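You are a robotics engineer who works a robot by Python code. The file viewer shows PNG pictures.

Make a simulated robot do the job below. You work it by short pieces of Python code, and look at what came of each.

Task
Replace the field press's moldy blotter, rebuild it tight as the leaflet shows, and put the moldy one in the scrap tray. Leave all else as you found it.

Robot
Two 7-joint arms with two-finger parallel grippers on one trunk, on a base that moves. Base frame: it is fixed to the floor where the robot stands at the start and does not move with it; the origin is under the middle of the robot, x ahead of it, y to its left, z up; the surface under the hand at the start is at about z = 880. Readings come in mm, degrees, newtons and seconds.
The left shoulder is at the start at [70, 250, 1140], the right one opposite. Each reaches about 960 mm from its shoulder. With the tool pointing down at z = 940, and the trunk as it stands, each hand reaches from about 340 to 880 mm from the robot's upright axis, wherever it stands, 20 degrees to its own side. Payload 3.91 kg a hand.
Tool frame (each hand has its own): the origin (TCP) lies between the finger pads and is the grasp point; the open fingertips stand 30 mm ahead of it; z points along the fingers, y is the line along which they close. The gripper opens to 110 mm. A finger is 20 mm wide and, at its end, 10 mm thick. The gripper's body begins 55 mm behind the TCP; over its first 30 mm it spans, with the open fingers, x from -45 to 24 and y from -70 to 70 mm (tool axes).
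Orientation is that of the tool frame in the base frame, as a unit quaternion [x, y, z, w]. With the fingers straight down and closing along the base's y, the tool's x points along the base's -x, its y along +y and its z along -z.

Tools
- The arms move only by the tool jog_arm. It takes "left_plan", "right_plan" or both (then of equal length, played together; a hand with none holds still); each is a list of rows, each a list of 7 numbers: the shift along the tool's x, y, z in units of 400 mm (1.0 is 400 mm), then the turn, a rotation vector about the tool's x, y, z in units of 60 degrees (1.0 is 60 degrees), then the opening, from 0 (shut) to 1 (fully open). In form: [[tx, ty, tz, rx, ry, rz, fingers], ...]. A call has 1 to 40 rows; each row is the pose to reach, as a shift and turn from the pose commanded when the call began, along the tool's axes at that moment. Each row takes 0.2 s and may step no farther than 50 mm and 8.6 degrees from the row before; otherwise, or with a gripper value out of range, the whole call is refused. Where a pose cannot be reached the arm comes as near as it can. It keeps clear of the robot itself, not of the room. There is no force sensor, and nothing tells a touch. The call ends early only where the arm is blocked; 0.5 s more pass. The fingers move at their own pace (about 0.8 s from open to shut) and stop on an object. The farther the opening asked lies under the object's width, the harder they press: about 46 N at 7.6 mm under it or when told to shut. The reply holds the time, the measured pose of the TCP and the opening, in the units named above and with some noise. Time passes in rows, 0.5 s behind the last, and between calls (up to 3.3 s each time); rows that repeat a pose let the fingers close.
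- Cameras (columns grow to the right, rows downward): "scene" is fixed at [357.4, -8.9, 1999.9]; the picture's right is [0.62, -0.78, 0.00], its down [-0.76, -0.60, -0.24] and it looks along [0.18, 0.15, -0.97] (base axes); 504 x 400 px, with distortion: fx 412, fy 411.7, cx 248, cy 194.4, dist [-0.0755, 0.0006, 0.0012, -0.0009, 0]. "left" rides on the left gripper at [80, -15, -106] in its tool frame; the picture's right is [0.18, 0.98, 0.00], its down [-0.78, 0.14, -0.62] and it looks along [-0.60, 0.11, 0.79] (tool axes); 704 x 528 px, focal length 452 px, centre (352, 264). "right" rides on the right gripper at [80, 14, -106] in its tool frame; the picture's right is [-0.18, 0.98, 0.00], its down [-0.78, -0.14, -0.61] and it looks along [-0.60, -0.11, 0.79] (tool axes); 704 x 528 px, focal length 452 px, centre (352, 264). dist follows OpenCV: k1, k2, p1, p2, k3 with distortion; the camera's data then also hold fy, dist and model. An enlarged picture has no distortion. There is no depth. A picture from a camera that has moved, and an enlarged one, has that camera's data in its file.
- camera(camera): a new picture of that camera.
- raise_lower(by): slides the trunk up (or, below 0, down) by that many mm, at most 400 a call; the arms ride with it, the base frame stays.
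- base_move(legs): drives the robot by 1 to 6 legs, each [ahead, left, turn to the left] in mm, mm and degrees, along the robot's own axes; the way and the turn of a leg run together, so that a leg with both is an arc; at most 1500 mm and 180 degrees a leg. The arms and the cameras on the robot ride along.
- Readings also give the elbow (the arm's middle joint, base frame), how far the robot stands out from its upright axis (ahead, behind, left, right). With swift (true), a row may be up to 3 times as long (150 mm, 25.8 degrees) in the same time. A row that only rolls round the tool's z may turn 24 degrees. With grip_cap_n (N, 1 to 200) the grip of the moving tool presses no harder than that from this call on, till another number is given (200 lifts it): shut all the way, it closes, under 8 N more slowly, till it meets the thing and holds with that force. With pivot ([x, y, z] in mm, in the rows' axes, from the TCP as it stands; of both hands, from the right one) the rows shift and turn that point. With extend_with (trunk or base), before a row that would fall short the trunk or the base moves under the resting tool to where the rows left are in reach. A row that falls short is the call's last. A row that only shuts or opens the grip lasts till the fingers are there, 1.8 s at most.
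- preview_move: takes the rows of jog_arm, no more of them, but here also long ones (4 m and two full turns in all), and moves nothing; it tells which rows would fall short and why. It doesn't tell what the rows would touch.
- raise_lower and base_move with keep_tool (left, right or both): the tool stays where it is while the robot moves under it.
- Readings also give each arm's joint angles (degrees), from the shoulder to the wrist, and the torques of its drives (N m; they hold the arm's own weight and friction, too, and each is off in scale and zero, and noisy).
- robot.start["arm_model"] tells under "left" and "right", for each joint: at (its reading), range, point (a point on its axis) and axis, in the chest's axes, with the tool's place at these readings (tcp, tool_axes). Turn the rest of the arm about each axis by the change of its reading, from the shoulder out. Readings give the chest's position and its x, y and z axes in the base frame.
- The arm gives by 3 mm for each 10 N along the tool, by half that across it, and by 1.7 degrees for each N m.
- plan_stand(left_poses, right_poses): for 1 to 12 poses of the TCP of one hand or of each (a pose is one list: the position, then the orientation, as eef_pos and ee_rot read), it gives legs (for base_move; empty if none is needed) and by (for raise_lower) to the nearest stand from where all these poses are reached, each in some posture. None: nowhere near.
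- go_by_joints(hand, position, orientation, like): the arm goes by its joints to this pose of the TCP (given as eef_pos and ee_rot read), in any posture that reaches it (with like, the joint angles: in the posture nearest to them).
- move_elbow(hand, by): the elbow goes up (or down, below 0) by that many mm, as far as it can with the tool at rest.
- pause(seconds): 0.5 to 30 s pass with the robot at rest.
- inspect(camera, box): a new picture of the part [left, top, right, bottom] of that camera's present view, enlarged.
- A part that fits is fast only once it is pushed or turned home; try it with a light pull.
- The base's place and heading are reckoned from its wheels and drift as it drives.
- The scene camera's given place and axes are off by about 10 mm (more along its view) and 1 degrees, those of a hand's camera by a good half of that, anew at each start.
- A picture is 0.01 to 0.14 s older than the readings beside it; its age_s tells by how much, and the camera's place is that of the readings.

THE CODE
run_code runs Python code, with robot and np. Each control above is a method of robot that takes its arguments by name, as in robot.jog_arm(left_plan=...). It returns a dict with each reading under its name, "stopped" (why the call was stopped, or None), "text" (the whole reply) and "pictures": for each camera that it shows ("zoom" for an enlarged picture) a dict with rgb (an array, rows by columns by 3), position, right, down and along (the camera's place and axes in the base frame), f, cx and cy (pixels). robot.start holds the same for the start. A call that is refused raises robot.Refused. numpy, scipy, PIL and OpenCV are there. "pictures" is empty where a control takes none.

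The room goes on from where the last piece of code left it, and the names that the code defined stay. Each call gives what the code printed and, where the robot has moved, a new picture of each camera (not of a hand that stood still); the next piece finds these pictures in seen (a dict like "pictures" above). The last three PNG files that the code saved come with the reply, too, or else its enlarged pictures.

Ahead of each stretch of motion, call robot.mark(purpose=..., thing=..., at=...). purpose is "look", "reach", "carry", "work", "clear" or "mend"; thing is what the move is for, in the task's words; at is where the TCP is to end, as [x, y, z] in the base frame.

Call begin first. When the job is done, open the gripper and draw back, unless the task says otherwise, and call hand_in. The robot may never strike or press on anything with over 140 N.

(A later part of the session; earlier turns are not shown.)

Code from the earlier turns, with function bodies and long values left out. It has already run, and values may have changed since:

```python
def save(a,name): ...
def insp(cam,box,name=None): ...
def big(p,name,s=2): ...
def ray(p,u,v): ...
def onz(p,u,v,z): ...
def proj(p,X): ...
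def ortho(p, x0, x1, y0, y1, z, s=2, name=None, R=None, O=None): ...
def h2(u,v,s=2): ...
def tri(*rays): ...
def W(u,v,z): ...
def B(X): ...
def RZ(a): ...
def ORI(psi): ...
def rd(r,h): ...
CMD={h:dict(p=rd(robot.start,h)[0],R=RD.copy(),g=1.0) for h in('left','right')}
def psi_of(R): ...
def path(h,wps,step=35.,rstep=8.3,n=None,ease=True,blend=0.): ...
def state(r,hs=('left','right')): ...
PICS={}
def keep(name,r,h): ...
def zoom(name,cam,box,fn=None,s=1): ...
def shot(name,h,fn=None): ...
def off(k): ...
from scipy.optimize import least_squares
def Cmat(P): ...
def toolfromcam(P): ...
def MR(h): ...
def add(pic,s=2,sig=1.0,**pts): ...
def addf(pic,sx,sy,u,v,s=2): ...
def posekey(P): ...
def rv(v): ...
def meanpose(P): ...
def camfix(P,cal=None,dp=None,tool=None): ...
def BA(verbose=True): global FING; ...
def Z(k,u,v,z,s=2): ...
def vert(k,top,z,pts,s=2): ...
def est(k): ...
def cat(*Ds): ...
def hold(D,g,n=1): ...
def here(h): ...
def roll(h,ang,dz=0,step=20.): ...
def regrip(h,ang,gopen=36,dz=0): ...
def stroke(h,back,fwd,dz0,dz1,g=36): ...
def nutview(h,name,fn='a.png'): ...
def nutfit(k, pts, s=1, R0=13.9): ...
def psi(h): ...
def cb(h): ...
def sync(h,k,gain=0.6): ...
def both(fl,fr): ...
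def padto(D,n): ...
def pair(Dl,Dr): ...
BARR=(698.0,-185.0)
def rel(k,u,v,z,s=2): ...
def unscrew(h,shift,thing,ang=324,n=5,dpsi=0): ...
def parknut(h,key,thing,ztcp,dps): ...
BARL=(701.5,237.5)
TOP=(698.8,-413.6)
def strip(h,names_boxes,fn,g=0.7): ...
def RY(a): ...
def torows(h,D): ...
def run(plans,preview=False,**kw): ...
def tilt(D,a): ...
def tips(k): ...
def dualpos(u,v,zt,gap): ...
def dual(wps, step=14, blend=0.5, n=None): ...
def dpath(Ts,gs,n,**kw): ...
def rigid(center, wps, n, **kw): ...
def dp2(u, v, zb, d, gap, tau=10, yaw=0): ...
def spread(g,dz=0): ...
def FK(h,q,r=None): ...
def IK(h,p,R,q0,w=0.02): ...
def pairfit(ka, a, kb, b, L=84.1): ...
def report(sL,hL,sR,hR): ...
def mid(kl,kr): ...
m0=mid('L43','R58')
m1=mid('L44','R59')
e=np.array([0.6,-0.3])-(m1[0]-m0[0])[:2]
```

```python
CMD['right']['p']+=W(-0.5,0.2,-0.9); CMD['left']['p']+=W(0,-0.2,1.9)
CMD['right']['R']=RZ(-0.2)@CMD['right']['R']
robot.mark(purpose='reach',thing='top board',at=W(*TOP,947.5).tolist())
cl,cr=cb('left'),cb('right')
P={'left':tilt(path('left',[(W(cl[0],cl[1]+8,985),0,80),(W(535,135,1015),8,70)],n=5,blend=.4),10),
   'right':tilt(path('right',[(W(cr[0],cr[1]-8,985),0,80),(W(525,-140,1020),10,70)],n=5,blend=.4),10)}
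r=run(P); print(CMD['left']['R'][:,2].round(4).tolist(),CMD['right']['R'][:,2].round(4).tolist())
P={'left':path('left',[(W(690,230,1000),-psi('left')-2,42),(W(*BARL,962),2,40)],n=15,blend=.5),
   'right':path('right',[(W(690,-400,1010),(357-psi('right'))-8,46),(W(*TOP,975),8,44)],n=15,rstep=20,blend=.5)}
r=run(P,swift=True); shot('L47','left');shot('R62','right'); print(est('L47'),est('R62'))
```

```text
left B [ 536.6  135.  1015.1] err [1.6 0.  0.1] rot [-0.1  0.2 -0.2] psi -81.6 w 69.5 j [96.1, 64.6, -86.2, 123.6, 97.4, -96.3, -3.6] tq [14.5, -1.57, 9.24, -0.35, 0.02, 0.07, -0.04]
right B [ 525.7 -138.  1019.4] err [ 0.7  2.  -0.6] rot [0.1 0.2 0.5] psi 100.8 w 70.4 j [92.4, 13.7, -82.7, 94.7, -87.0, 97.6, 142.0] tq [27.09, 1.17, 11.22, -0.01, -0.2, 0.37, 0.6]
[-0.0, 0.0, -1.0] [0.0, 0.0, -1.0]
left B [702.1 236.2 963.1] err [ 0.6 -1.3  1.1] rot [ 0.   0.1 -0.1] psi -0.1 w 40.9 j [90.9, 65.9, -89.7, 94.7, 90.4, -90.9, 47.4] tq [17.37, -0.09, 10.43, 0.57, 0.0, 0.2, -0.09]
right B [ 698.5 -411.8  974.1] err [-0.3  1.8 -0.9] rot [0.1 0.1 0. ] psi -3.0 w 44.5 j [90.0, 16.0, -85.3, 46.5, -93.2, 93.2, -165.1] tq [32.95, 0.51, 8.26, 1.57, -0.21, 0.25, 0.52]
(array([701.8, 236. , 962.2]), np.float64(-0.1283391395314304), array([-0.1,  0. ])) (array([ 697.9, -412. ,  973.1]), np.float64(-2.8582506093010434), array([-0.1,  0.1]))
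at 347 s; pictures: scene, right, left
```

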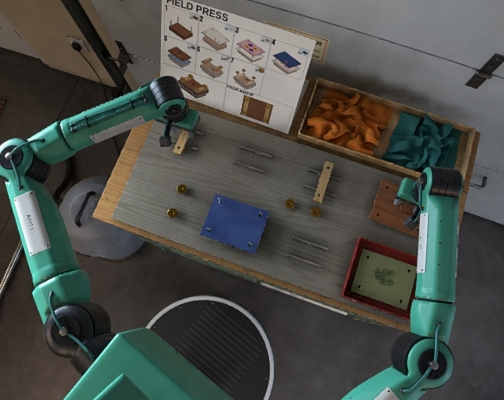

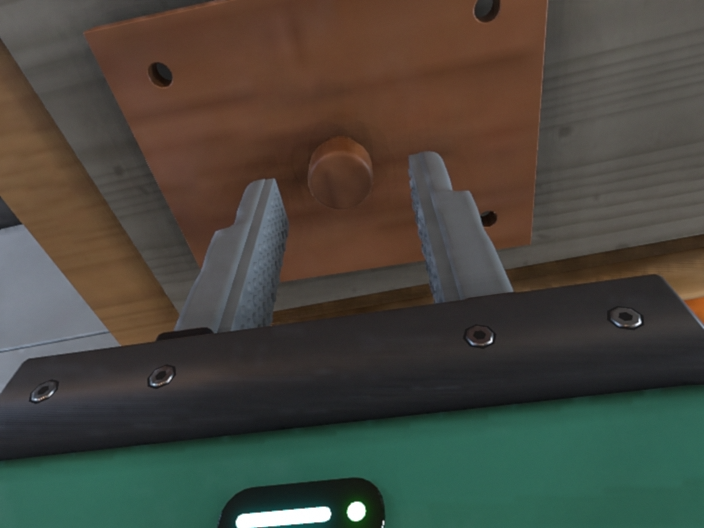

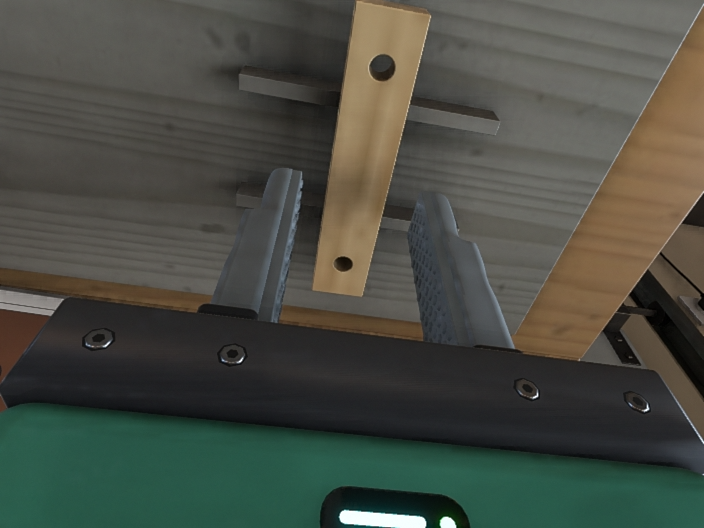

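```python
a,b,c=Z('R62',160,75,912.5,1),Z('R62',486,8,912.5,1),Z('R62',488,218,912.5,1); kc=(a+c)/2; print(a,b,c,kc)
e,f=Z('L47',382,67,914.5,1),Z('L47',343.5,264,914.5,1); bc=(e+f)/2; print(e,f)
dr=kc-est('R62')[0]; dl=bc-est('L47')[0]; print(dr,dl)
P={'right':hold(path('right',[(CMD['right']['p']+W(dr[0],dr[1],dr[2]+35),0,38)],n=4),0),'left':hold(path('left',[(CMD['left']['p']+W(dl[0],dl[1],dl[2]+21),0,36)],n=4),0)}
r=run(P); shot('L48','left');shot('R63','right','a.png'); print(est('L48'),est('R63'))
robot.mark(purpose='carry',thing='top board',at=W(504.3,6.6,975).tolist())
c=cb('right')
r=run({'right':path('right',[(W(c[0],c[1],985),0,None),(W(665,-340,1028),1,None),(W(510,-6,1032),2.2,None),(W(504.3,6.4,1026),0,None)],step=30,blend=.6)}); shot('R64','right'); print(est('R64'))
```

```text
[ 652.3 -469.9  912.5] [ 657.8 -354.   912.5] [ 741.4 -357.4  912.5] [ 696.8 -413.7  912.5]
[658.3 236.7 914.5] [743.1 237.6 914.5]
[ -1.1  -1.7 -60.6] [ -1.1   1.1 -47.7]
right B [ 700.3 -413.7  948.2] err [ 2.6  1.6 -1.2] rot [-0.1  0.1  0.2] psi -2.8 w 22.5 j [88.2, 16.0, -85.9, 46.6, -93.9, 91.2, -165.2] tq [32.34, 1.56, 8.54, 1.84, -0.23, 0.21, 0.58]
left B [700.9 238.  935.2] err [ 0.5 -0.6 -0.1] rot [ 0.1 -0.  -0.1] psi -0.1 w 22.4 j [88.3, 66.0, -90.2, 94.9, 89.0, -88.2, 47.4] tq [18.1, 0.26, 10.61, 0.48, 0.14, 0.09, 0.0]
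(array([700.4, 237.7, 935.2]), np.float64(-0.1690049229305508), array([-0. ,  0.1])) (array([ 700. , -413.6,  948.4]), np.float64(-2.6912342136718266), array([-0.1, -0.1]))
right B [ 502.6    7.4 1025.7] err [-1.7  1.  -0.3] rot [0.4 0.1 0.4] psi 0.6 w 22.5 j [93.3, -3.7, -82.6, 88.5, -87.0, 96.8, -106.5] tq [24.97, 2.49, 11.32, 0.65, -0.29, 0.21, 0.62]
(array([ 502.9,    6.8, 1025.8]), np.float64(0.6621450437300638), array([0. , 0.4]))
at 353 s; pictures: scene, right, left, a.png
```

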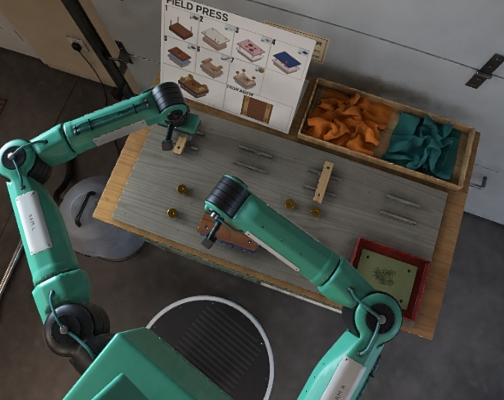

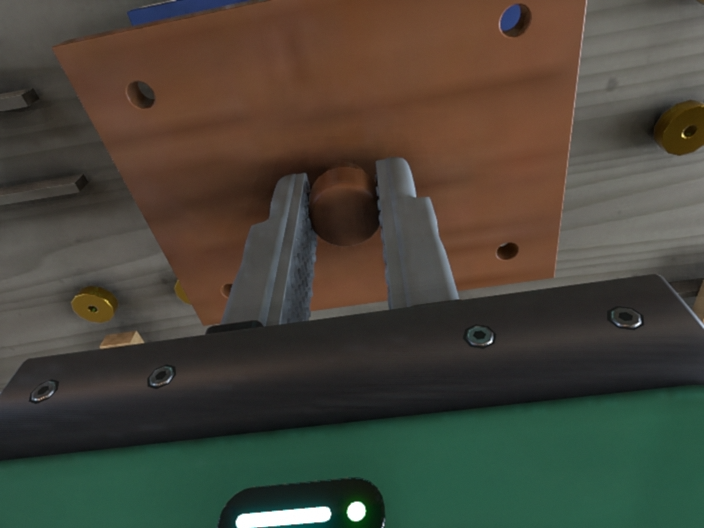

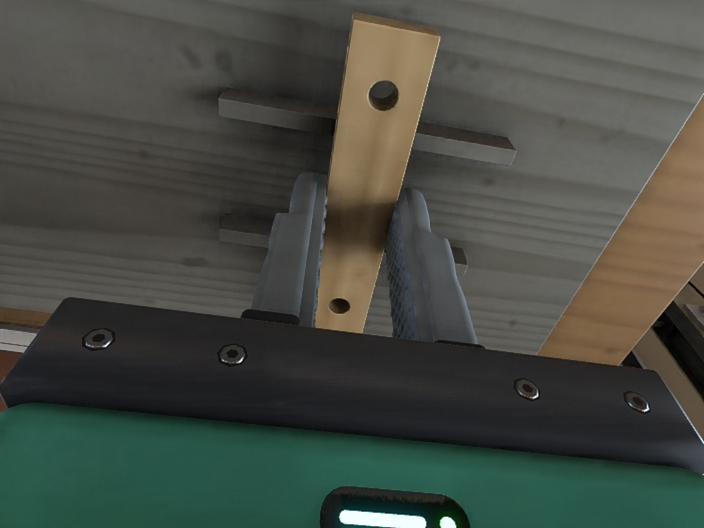

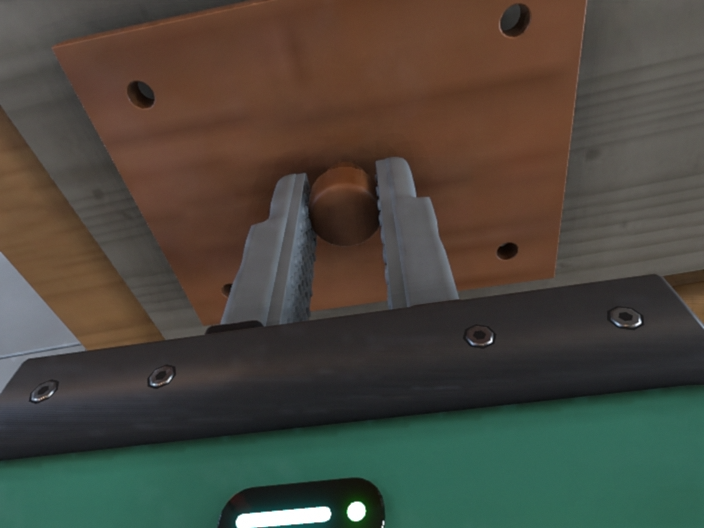

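```python
def boardfit(k,pts):
    M=np.array([[-42.05,-58.15],[-42.05,58.15],[42.05,58.15]])
    def f(x):
        c,s=np.cos(np.radians(x[3])),np.sin(np.radians(x[3])); Q=camfix(PICS[k])
        return np.concatenate([proj(Q,W(x[0]+c*m[0]-s*m[1],x[1]+s*m[0]+c*m[1],x[2]))-np.array(p)-.5 for m,p in zip(M,pts)])
    s=least_squares(f,[504,6,990,0]); return s.x.round(2).tolist(),s.fun.round(1).tolist()
print(boardfit('R64',[(141,94),(514.5,20),(507,251)]))
print('ref lifted',boardfit('R26',[(138,96.5),(516,20.5),(508.5,253)]),'ref on studs',boardfit('R25',[(138,96.5),(516,20.5),(508.5,253)]))
print('nuts now',Z('R64',689,131,905,1),Z('R64',93,308,905,1),'then',Z('R26',696,130,905,1),Z('R26',96.5,309,905,1))
print('blue corner now',Z('R64',128,11,930.3,1),'R61',Z('R61a',1108,692,930.3),Z('R61a',470,785,930.3))
zoom('S14','scene',[190,180,278,262],'a.png',2);
```

```text
([502.15, 7.12, 989.54, 0.56], [-0.3, 0.2, 0.5, 0.3, -0.3, -0.8])
ref lifted ([502.4, 5.93, 990.58, 0.35], [-0.0, 0.0, 0.0, 0.0, -0.0, -0.1]) ref on studs ([504.43, 6.21, 941.23, 0.37], [-0.1, 0.0, 0.1, 0.1, -0.1, -0.1])
nuts now [547.7 184.5 905. ] [ 610.4 -190.3  905. ] then [548.4 184.5 905. ] [ 610.4 -191.   905. ]
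blue corner now [442.6 -70.8 930.3] R61 [461.  -51.1 930.3] [544.9 -50.  930.3]
at 353 s; pictures: a.png
```

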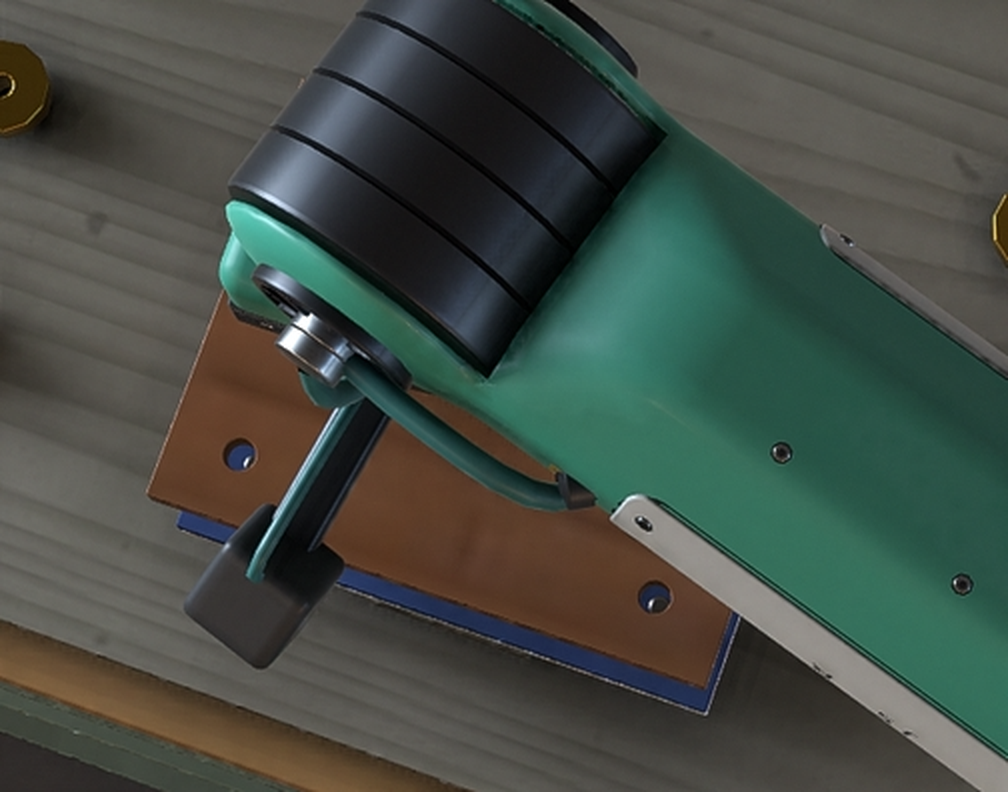

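```python
print('scene holes',Z('S14',655,597,990),Z('S14',238,455,990),'tip',Z('S14',657,605,965.5),'earlier tips',[Z('S13',*q,965.5) for q in[(653,611),(215,459),(332,151),(762,297)]])
c=CMD['right']['p']
r=run({'right':path('right',[(c+W(0.9,-0.6,-8),-0.25,None),(c+W(0.9,-0.6,-12.5),0,None)],n=3)}); shot('R65','right'); print(est('R65'))
print(boardfit('R65',[(141,94),(514.5,20),(507,251)]))
zoom('S15','scene',[190,180,278,262],'a.png',2);
```

```text
scene holes [461.7 -51.5 990. ] [460.2  65.1 990. ] tip [462.7 -51.2 965.5] earlier tips [array([463.2, -52.2, 965.5]), array([462.3,  64. , 965.5]), array([546.3,  64.3, 965.5]), array([547. , -51.5, 965.5])]
right B [ 504.6    6.7 1012.8] err [-0.6  0.9 -0.7] rot [ 0.3 -0.1  0.2] psi 0.1 w 22.5 j [92.4, -3.6, -83.5, 88.5, -87.9, 96.0, -106.2] tq [25.24, 2.54, 11.52, 0.76, -0.27, 0.2, 0.61]
(array([ 504.5,    6.4, 1013. ]), np.float64(0.21122766968593254), array([-0. ,  0.3]))
([503.65, 6.74, 976.71, 0.13], [-0.3, 0.2, 0.5, 0.3, -0.2, -0.7])
at 354 s; pictures: scene, right, a.png
```

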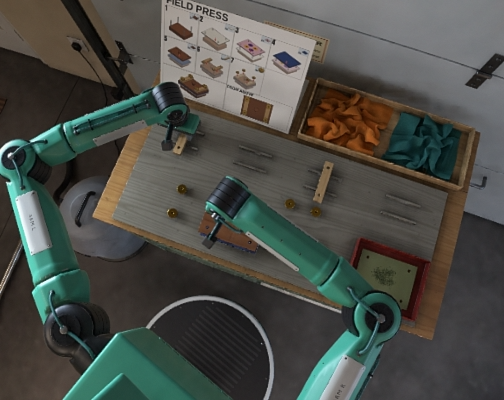

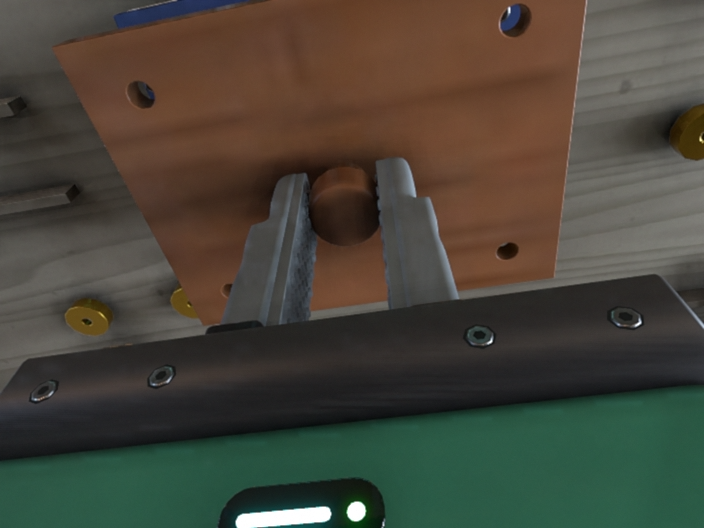

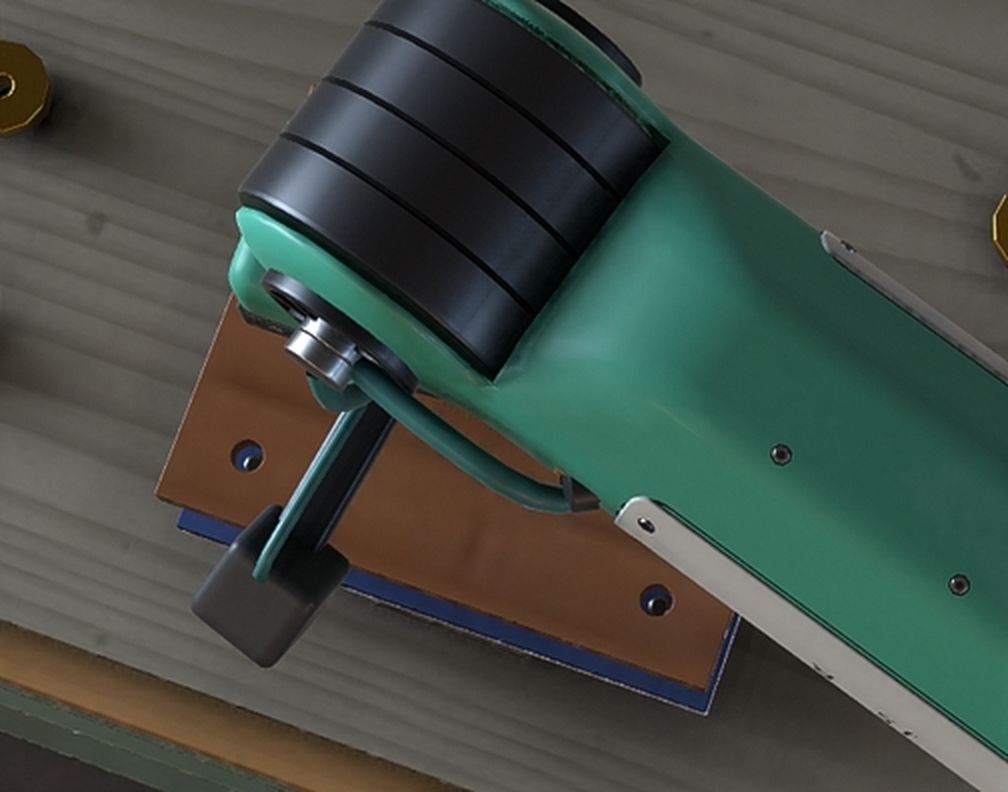

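```python
print('holes',Z('S15',656,600,977),Z('S15',247,456,977),'tips',Z('S15',657,605,965.5),Z('S15',252,463,965.5))
c=CMD['right']['p']
r=run({'right':path('right',[(c+W(0.2,-0.1,-14),0,None)],n=5)}); shot('R66','right'); print(est('R66'))
```

```text
holes [462.6 -51.2 977. ] [462.3  64.9 977. ] tips [462.7 -51.2 965.5] [462.3  64.9 965.5]
right B [505.1   6.4 999.7] err [-0.3  0.7  0.2] rot [0.2 0.1 0.2] psi 0.1 w 22.5 j [91.3, -3.5, -84.5, 88.7, -88.9, 95.0, -106.3] tq [25.51, 2.29, 11.42, 0.31, -0.3, 0.25, 0.58]
(array([505.3,   6.7, 999.2]), np.float64(0.21536753354870797), array([-0.1,  0.3]))
at 355 s; pictures: scene, right
```

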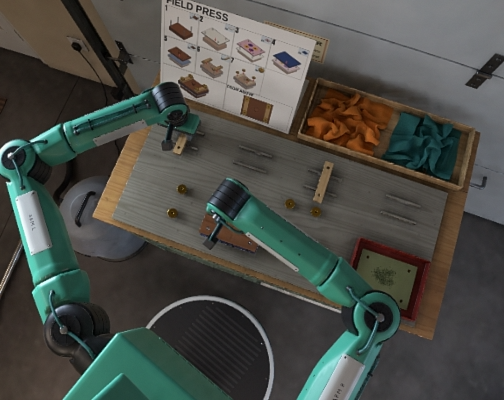

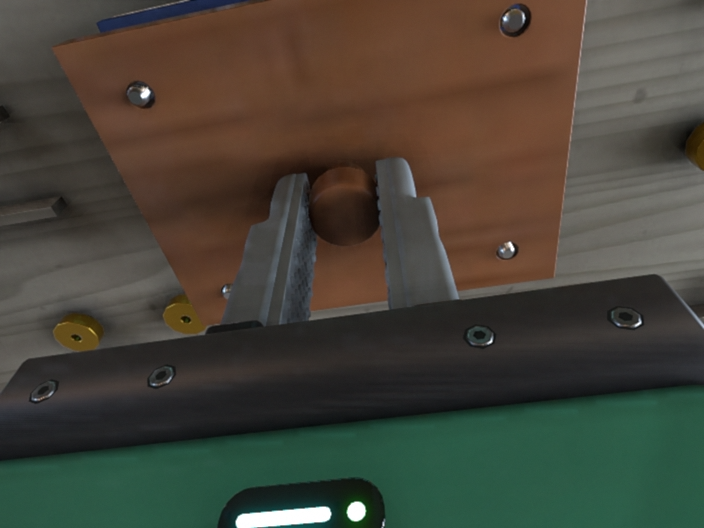

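```python
c=CMD['right']['p']
r=run({'right':hold(path('right',[(c+W(-0.4,0,-24),0,None)],n=5),42)}); shot('R67','right','a.png'); print(est('R67'))
print(boardfit('R67',[(141,94),(514.5,20),(507,251)]))
robot.mark(purpose='carry',thing='left bar',at=W(504.3,65,973).tolist())
cr,cl=cb('right'),cb('left')
P={'right':path('right',[(W(cr[0],cr[1],1014),0,42),(W(685,-172,1005),0,40),(W(*BARR,962),0,40)],n=14,blend=.5),
   'left':path('left',[(W(cl[0],cl[1],975),0,None),(W(665,205,1018),0,None),(W(510,70,1020),0.3,None),(W(504.3,65,1014),0,None)],n=14,blend=.5)}
r=run(P); shot('L49','left');shot('R68','right'); print(est('L49'),est('R68'))
zoom('L49a','left',[300,10,460,130],'b.png',2);
```

```text
right B [504.5   6.9 975.5] err [-0.5  1.2  0. ] rot [0.2 0.1 0.2] psi 0.1 w 42.4 j [89.6, -3.5, -86.2, 89.0, -90.5, 93.4, -106.1] tq [24.92, 2.03, 10.99, 0.97, -0.31, 0.22, 0.63]
(array([504.1,   7.3, 975.4]), np.float64(0.2249654321100607), array([-0.1,  0.3]))
([503.25, 7.57, 939.17, 0.15], [-0.3, 0.2, 0.4, 0.3, -0.2, -0.6])
right B [ 697.4 -181.9  959.8] err [-0.6  3.1 -2.2] rot [ 0.2 -0.1  0.3] psi 0.3 w 40.5 j [89.8, 0.4, -86.9, 52.4, -92.1, 92.0, -146.7] tq [31.67, 1.68, 9.08, 1.08, -0.25, 0.24, 0.61]
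left B [ 504.6   65.2 1014. ] err [ 0.3  0.2 -0. ] rot [0.  0.2 0.2] psi 0.5 w 22.4 j [97.8, 54.4, -87.5, 125.3, 98.6, -94.5, 90.3] tq [17.37, -1.07, 9.07, -0.82, 0.16, 0.02, -0.01]
(array([ 504.9,   65.2, 1013.4]), np.float64(0.3402637430259716), array([-0.2, -0. ])) (array([ 696.6, -182.9,  959.7]), np.float64(0.3321753306046844), array([0.1, 0.2]))
at 360 s; pictures: scene, right, left, a.png, b.png
```

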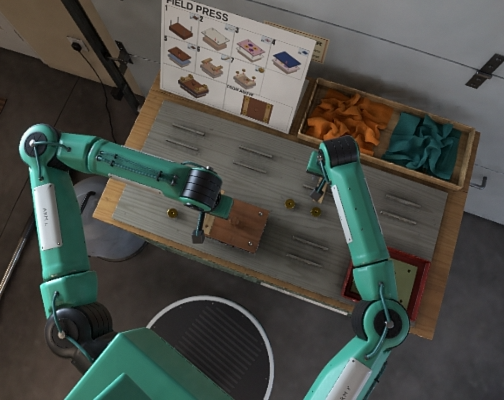

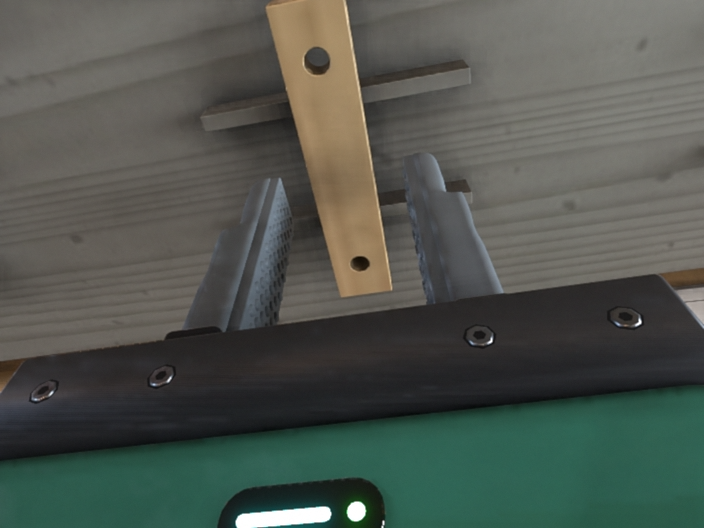

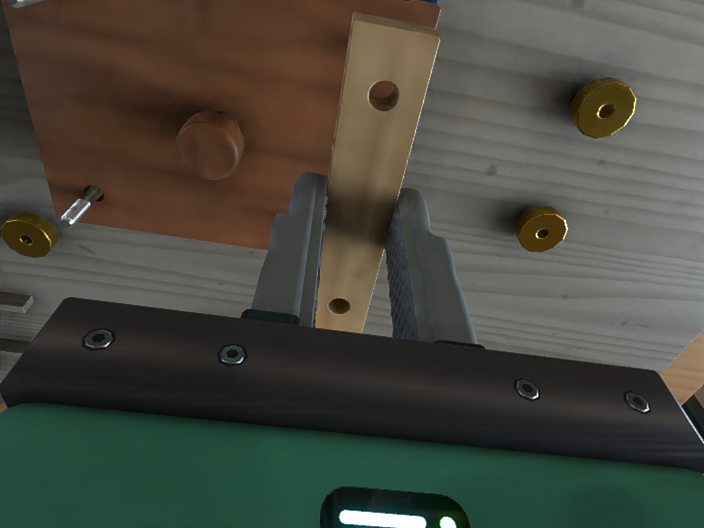

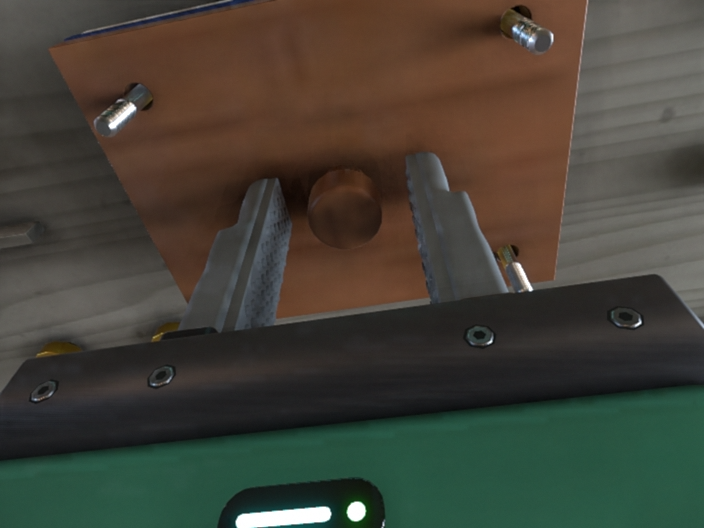

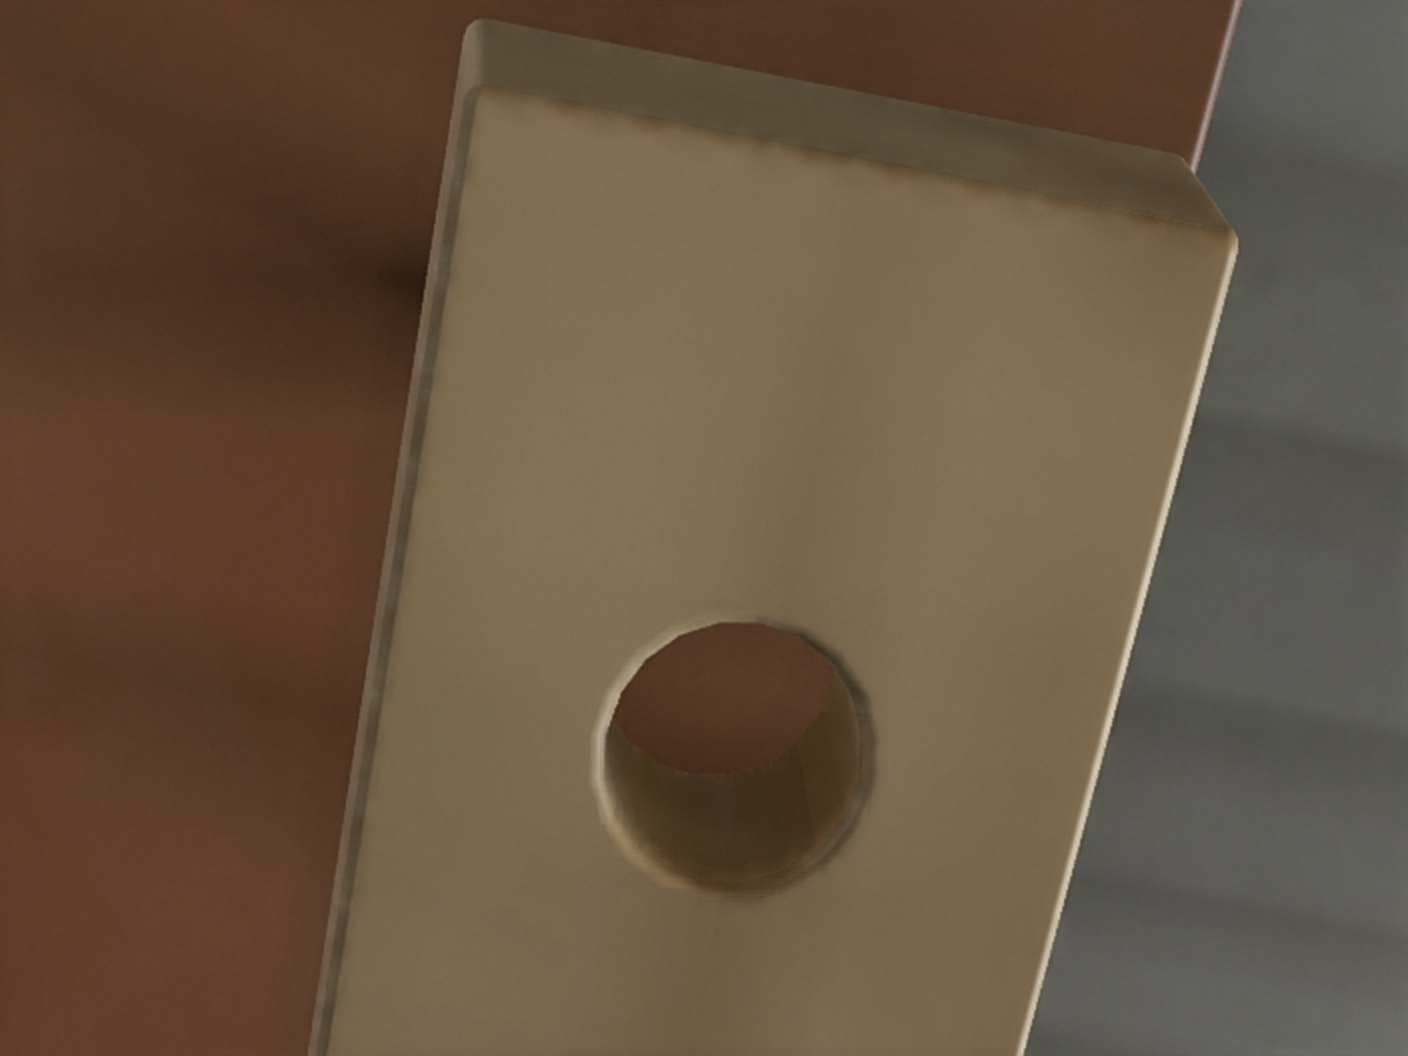

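```python
import inspect as _i
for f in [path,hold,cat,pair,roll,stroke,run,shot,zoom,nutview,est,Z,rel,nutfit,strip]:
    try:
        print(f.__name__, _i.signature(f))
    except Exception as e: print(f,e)
print(cb('left'),psi('left'),cb('right'),psi('right'))
print(CMD)
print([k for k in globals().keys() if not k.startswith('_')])
```

```text
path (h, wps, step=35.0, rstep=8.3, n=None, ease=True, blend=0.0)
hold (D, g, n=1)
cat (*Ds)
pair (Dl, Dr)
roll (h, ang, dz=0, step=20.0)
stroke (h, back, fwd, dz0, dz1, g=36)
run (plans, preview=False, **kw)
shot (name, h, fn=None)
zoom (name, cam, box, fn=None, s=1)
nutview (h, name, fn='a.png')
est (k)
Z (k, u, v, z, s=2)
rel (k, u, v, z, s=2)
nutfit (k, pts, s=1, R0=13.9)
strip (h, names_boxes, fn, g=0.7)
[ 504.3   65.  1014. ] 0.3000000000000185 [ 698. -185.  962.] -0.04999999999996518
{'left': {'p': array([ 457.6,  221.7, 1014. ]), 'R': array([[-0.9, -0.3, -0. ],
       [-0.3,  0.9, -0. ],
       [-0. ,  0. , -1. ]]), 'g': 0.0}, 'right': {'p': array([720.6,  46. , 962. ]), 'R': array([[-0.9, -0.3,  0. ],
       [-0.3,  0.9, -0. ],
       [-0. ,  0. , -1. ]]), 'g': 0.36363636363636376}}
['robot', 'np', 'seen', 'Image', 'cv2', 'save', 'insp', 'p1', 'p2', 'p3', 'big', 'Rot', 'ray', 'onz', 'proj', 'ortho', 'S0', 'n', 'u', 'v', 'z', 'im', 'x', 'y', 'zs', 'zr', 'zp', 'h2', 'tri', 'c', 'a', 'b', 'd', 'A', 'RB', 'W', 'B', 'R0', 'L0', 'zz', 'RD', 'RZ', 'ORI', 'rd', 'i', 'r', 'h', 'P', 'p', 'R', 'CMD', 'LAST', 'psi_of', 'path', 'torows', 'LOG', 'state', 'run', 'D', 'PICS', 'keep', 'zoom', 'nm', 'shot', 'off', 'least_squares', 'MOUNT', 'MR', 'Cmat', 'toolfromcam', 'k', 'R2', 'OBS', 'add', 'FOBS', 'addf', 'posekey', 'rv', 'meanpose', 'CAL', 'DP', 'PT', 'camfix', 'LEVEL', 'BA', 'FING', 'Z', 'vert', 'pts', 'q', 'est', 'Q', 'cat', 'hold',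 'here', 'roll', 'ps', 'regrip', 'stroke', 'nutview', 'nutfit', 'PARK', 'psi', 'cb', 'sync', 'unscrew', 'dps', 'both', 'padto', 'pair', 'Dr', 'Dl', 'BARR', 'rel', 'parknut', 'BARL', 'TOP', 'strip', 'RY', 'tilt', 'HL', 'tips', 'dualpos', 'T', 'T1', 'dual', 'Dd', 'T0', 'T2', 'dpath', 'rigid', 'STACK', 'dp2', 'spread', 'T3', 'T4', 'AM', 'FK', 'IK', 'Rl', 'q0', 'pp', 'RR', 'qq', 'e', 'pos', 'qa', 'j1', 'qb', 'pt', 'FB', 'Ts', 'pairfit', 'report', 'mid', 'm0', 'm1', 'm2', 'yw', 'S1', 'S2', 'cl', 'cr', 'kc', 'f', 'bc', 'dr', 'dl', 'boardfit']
at 360 s; pictures: none, as the robot has not moved
```

```python
shot('L69','left','a.png'); shot('R69','right','b.png')
print(est('L69'),est('R69'))
zoom('S69','scene',[150,100,400,300],'c.png')
```

```text
(array([ 504.9,   65.2, 1013.4]), np.float64(0.3402637430259716), array([-0.2, -0. ])) (array([ 696.6, -182.9,  959.7]), np.float64(0.3321753306046844), array([0.1, 0.2]))
at 360 s; pictures: a.png, b.png, c.png
```

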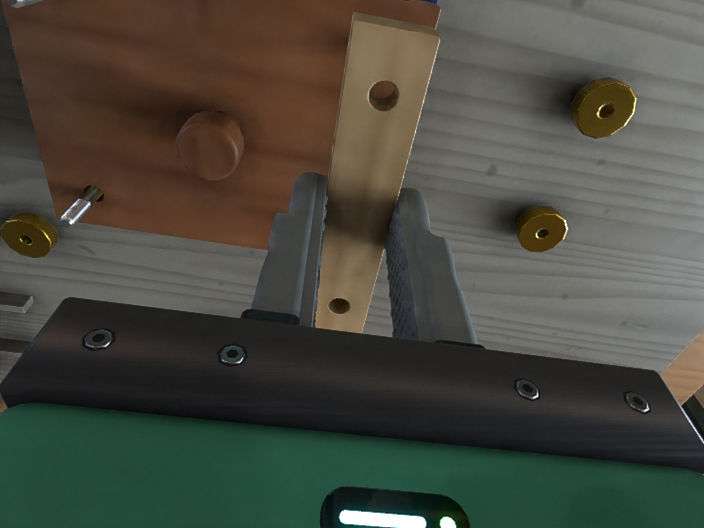

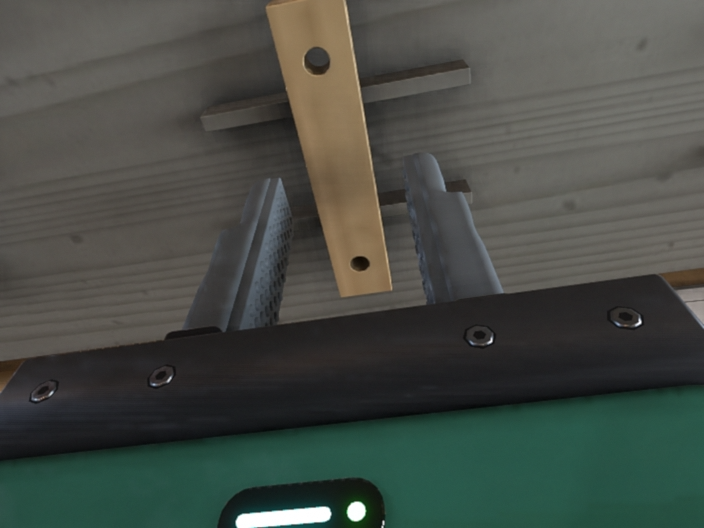

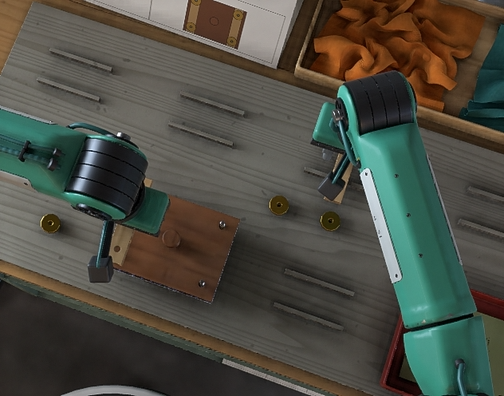

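```python
for p in [(383,95),(339,306)]: print(Z('L69',*p,992.4,1))
for p in [(317,61),(360,263)]: print(Z('R69',*p,914.5,1))
print(Z('L69',66,218,965.5,1))
zoom('L69a','left',[330,40,450,160],'a.png'); zoom('L69b','left',[280,240,400,360],'b.png')
print(PICS['L69a']['rgb'].shape)
```

```text
[462.4  64.7 992.4]
[547.   65.8 992.4]
[ 656.3 -184.8  914.5]
[ 740.3 -184.6  914.5]
[543.6 -51.1 965.5]
(528, 704, 3)
at 360 s; pictures: a.png, b.png
```

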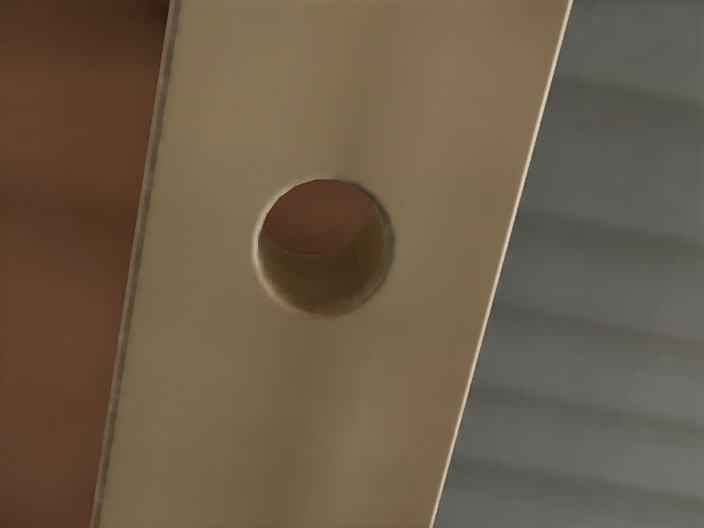

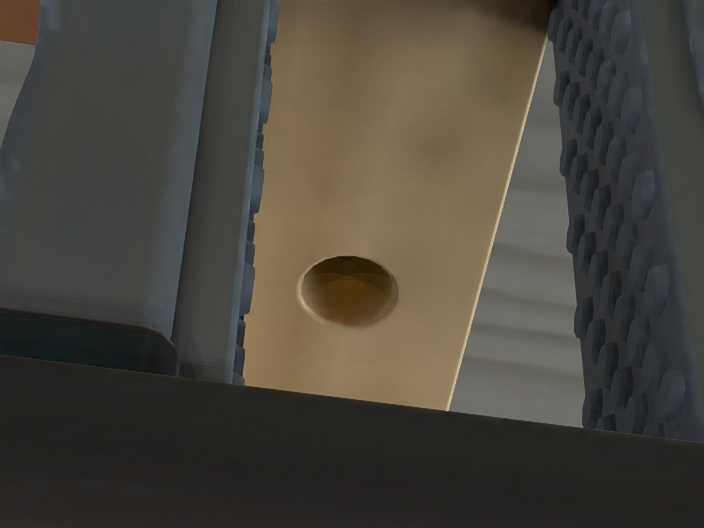

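```python
robot.mark(purpose='carry',thing='left bar',at=[float(x) for x in W(504.2,64.7,990)])
Dl=path('left',[(W(503.9,64.7,1003),-0.25,None),(W(503.9,64.7,990),0,None)],step=6)
Dr=path('right',[(W(699.5,-186.6,950),-0.1,None),(W(699.5,-186.6,938),0,None)],step=8)
run(pair(Dl,Dr))
shot('L70','left','a.png'); shot('R70','right','b.png')
print(est('L70'),est('R70'))
```

```text
left B [504.   64.  991.8] err [ 0.1 -0.7  1.8] rot [-0.1  0.  -0. ] psi 0.0 w 22.4 j [95.4, 54.5, -88.6, 125.9, 95.8, -92.8, 90.1] tq [16.87, -0.41, 9.45, 0.16, 0.06, 0.17, 0.0]
right B [ 700.1 -185.   936.6] err [ 0.6  1.6 -1.4] rot [ 0.2 -0.2  0.4] psi 0.3 w 40.5 j [88.2, 0.3, -87.7, 51.7, -92.9, 90.3, -147.3] tq [31.11, 1.36, 9.05, 0.87, -0.23, 0.39, 0.57]
(array([504. ,  64.2, 990.5]), np.float64(-0.07032479004010384), array([-0.1, -0.1])) (array([ 699.7, -185.1,  936.6]), np.float64(0.29997124942805087), array([0.2, 0.1]))
at 362 s; pictures: scene, right, left, a.png, b.png
```

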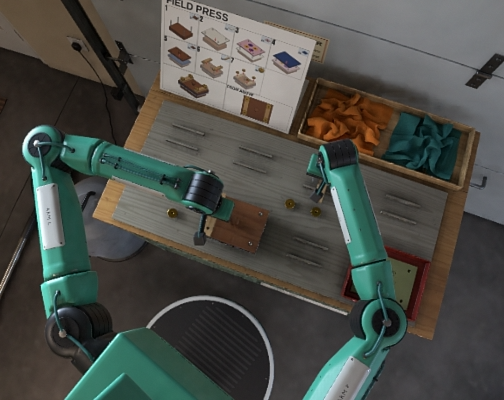

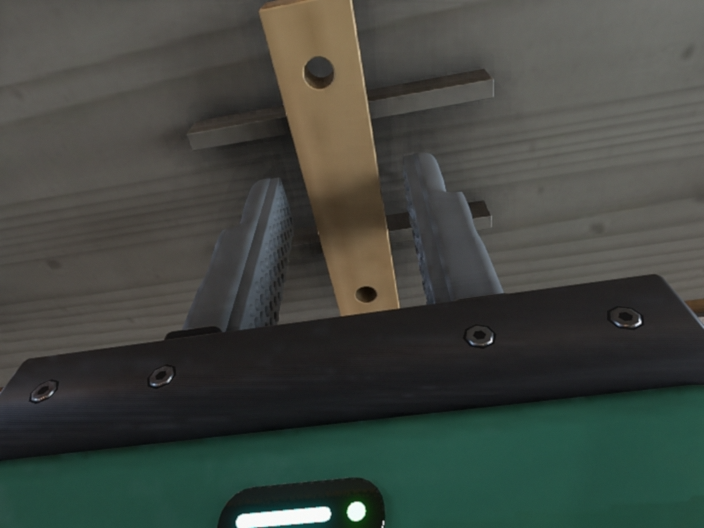

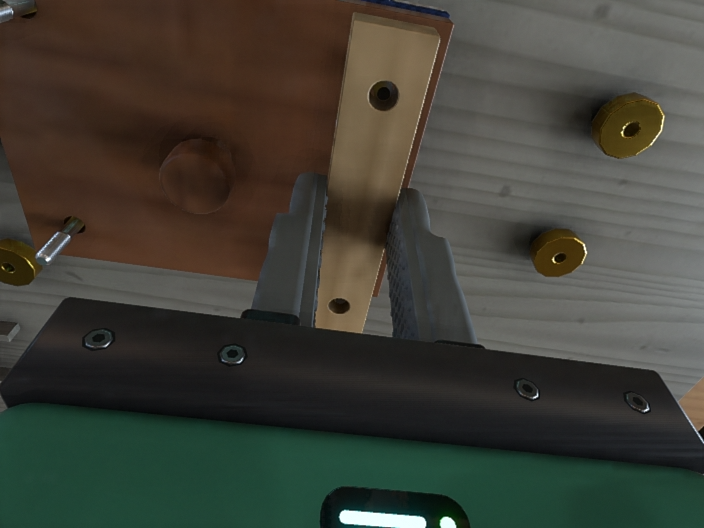

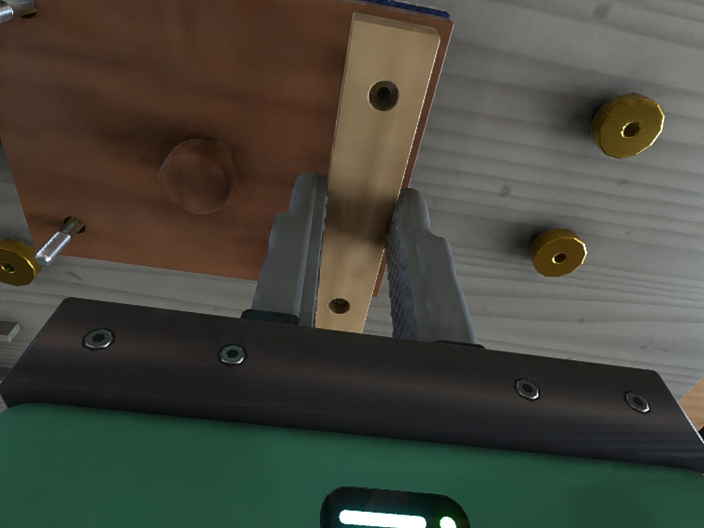

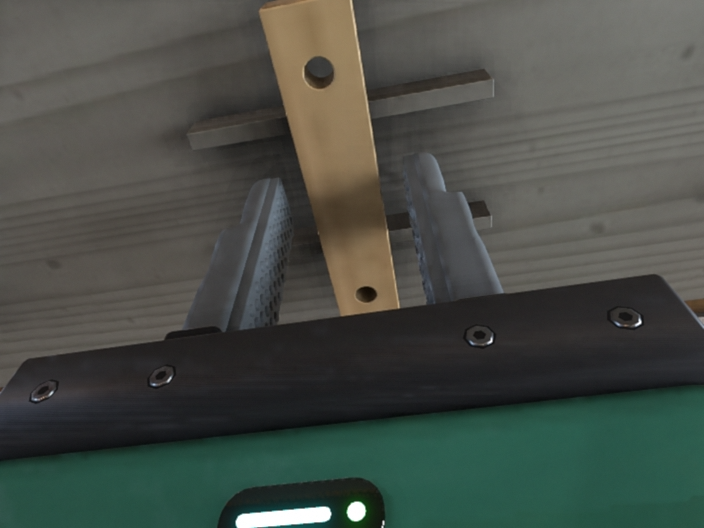

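```python
robot.mark(purpose='carry',thing='left bar',at=[float(x) for x in W(504.2,64.7,973)])
Dl=path('left',[(W(504.0,65.0,972.3),0,None)],step=6)
Dr=path('right',[(None,0,0)],n=4)
run(pair(Dl,Dr))
shot('L71','left','a.png'); shot('R71','right','b.png')
print(est('L71'),est('R71'))
zoom('S71','scene',[155,0,315,130],'c.png')
```

```text
left B [504.5  64.6 972.4] err [ 0.5 -0.4  0.1] rot [ 0. -0. -0.] psi 0.0 w 22.4 j [93.6, 54.6, -89.5, 126.2, 93.5, -91.5, 90.1] tq [16.86, -0.07, 9.33, -0.68, 0.12, 0.08, -0.05]
right B [ 700.3 -184.9  936.5] err [ 0.8  1.7 -1.5] rot [ 0.1 -0.   0.4] psi 0.3 w 22.7 j [88.2, 0.0, -87.7, 51.3, -92.9, 90.5, -147.5] tq [30.66, 0.92, 9.05, 1.15, -0.23, 0.31, 0.59]
(array([504.4,  64.5, 972.3]), np.float64(-0.13448354688440745), array([-0.1, -0. ])) (array([ 699.8, -185. ,  936.5]), np.float64(0.28156166833013785), array([-0. ,  0.1]))
at 363 s; pictures: scene, right, left, a.png, b.png, c.png
```

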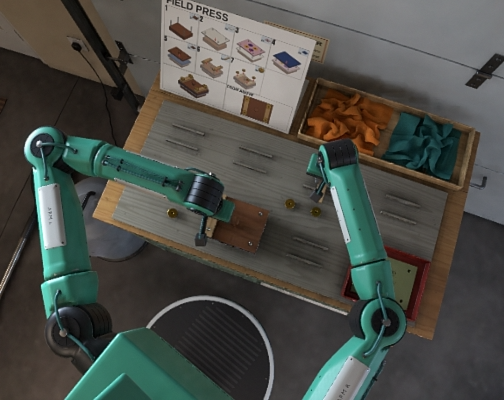

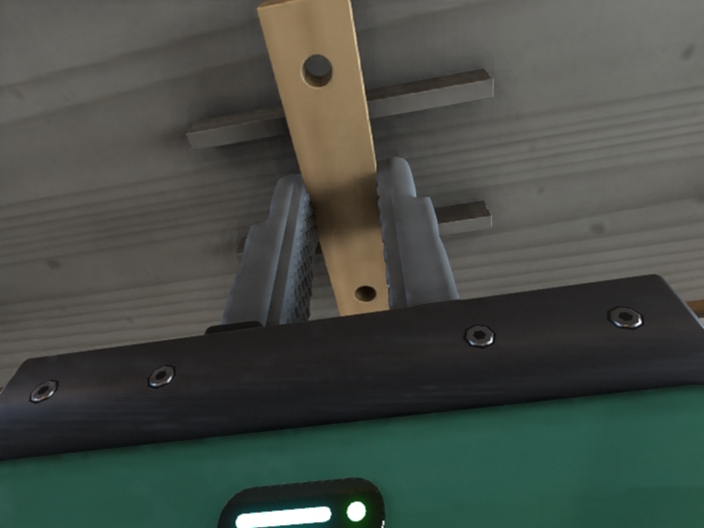

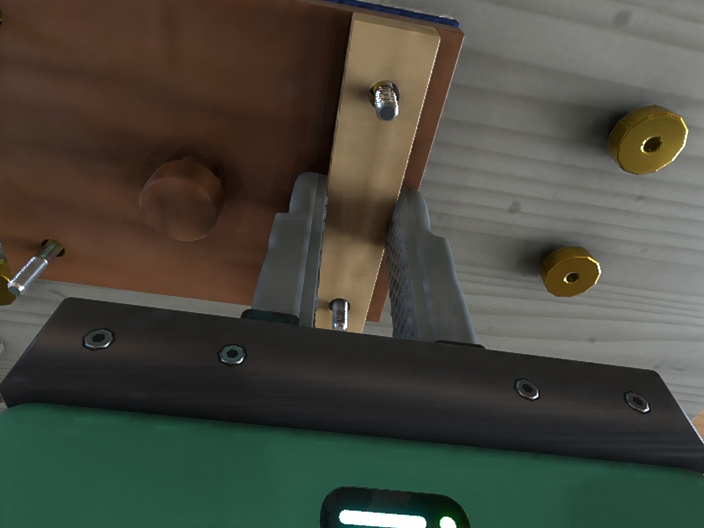

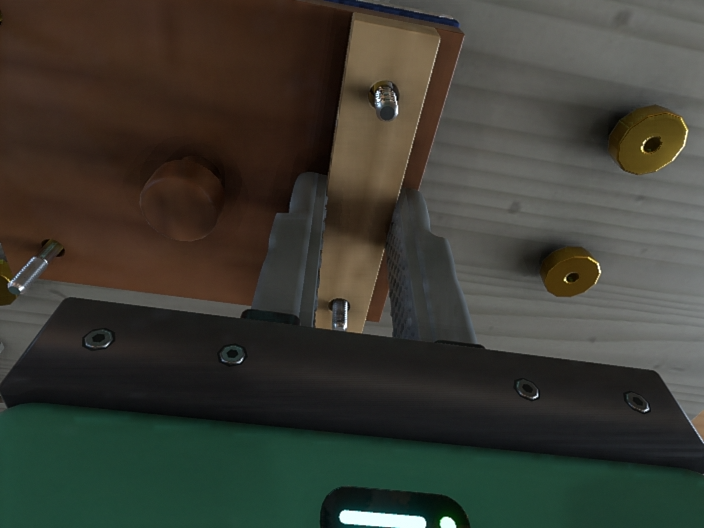

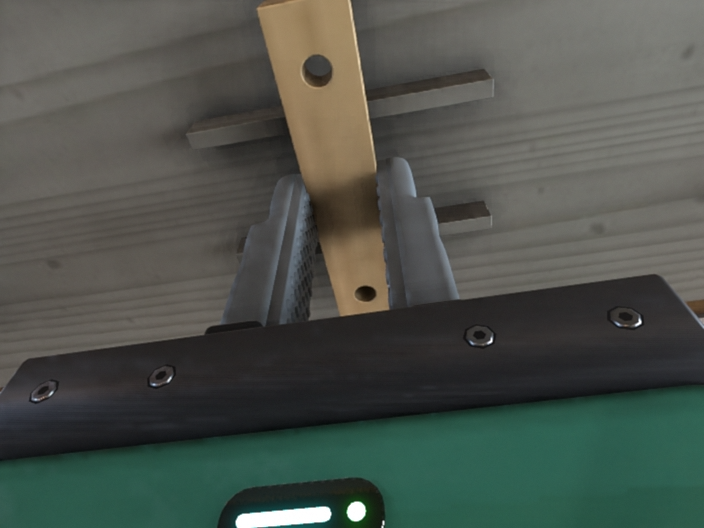

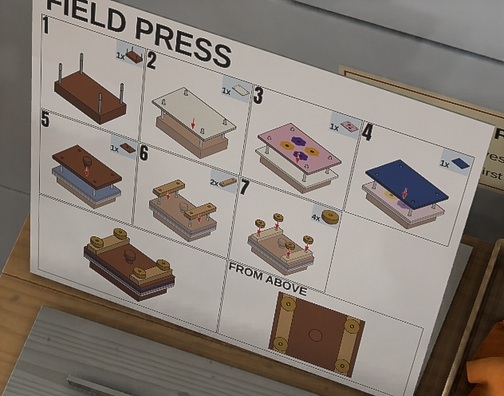

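```python
print(Z('L71',652,145,905,1),Z('L71',572,277,905,1))
for p in [(317.5,70),(365.5,293)]: print(Z('R71',*p,914.5,1))
robot.mark(purpose='clear',thing='left bar',at=[float(x) for x in W(504,65,1002)])
Dl=path('left',[(None,0,40)],n=1)
run({'left':Dl})
robot.mark(purpose='carry',thing='right bar',at=[float(x) for x in W(505.8,-51.8,1014)])
Dl=path('left',[(W(504,65,1004),0,None),(W(478,170,1000),50,None),(W(475.8,184,950),10,None)],step=30,blend=15)
Dr=path('right',[(W(699.5,-186.6,975),0,None),(W(600,-120,1020),0,None),(W(505.8,-52.5,1016),0,None)],step=28,blend=25)
run(pair(Dl,Dr))
shot('L72','left','a.png'); shot('R72','right','b.png')
print(est('L72'),est('R72'))
```

```text
[476.1 184.5 905. ] [548.5 185.  905. ]
[ 656.5 -184.8  914.5]
[ 740.5 -184.6  914.5]
left B [505.1  64.9 972.3] err [ 1.1 -0.1  0. ] rot [-0.1  0.1 -0. ] psi 0.0 w 39.7 j [93.6, 54.6, -89.5, 126.0, 93.6, -91.4, 89.9] tq [16.54, -0.23, 9.28, -0.21, 0.15, 0.07, -0.04]
Traceback (most recent call last):
  File "code106", line 7, in <module>
    Dl=path('left',[(W(504,65,1004),0,None),(W(478,170,1000),50,None),(W(475.8,184,950),10,None)],step=30,blend=15)
  File "code9", line 24, in path
    return np.stack([np.interp(t,ss,D[:,k]) for k in range(5)],1)
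                     ~~~~~~~~~^^^^^^^^^^^^^
ValueError: fp and xp are not of the same length.
at 364 s; pictures: scene, left
```

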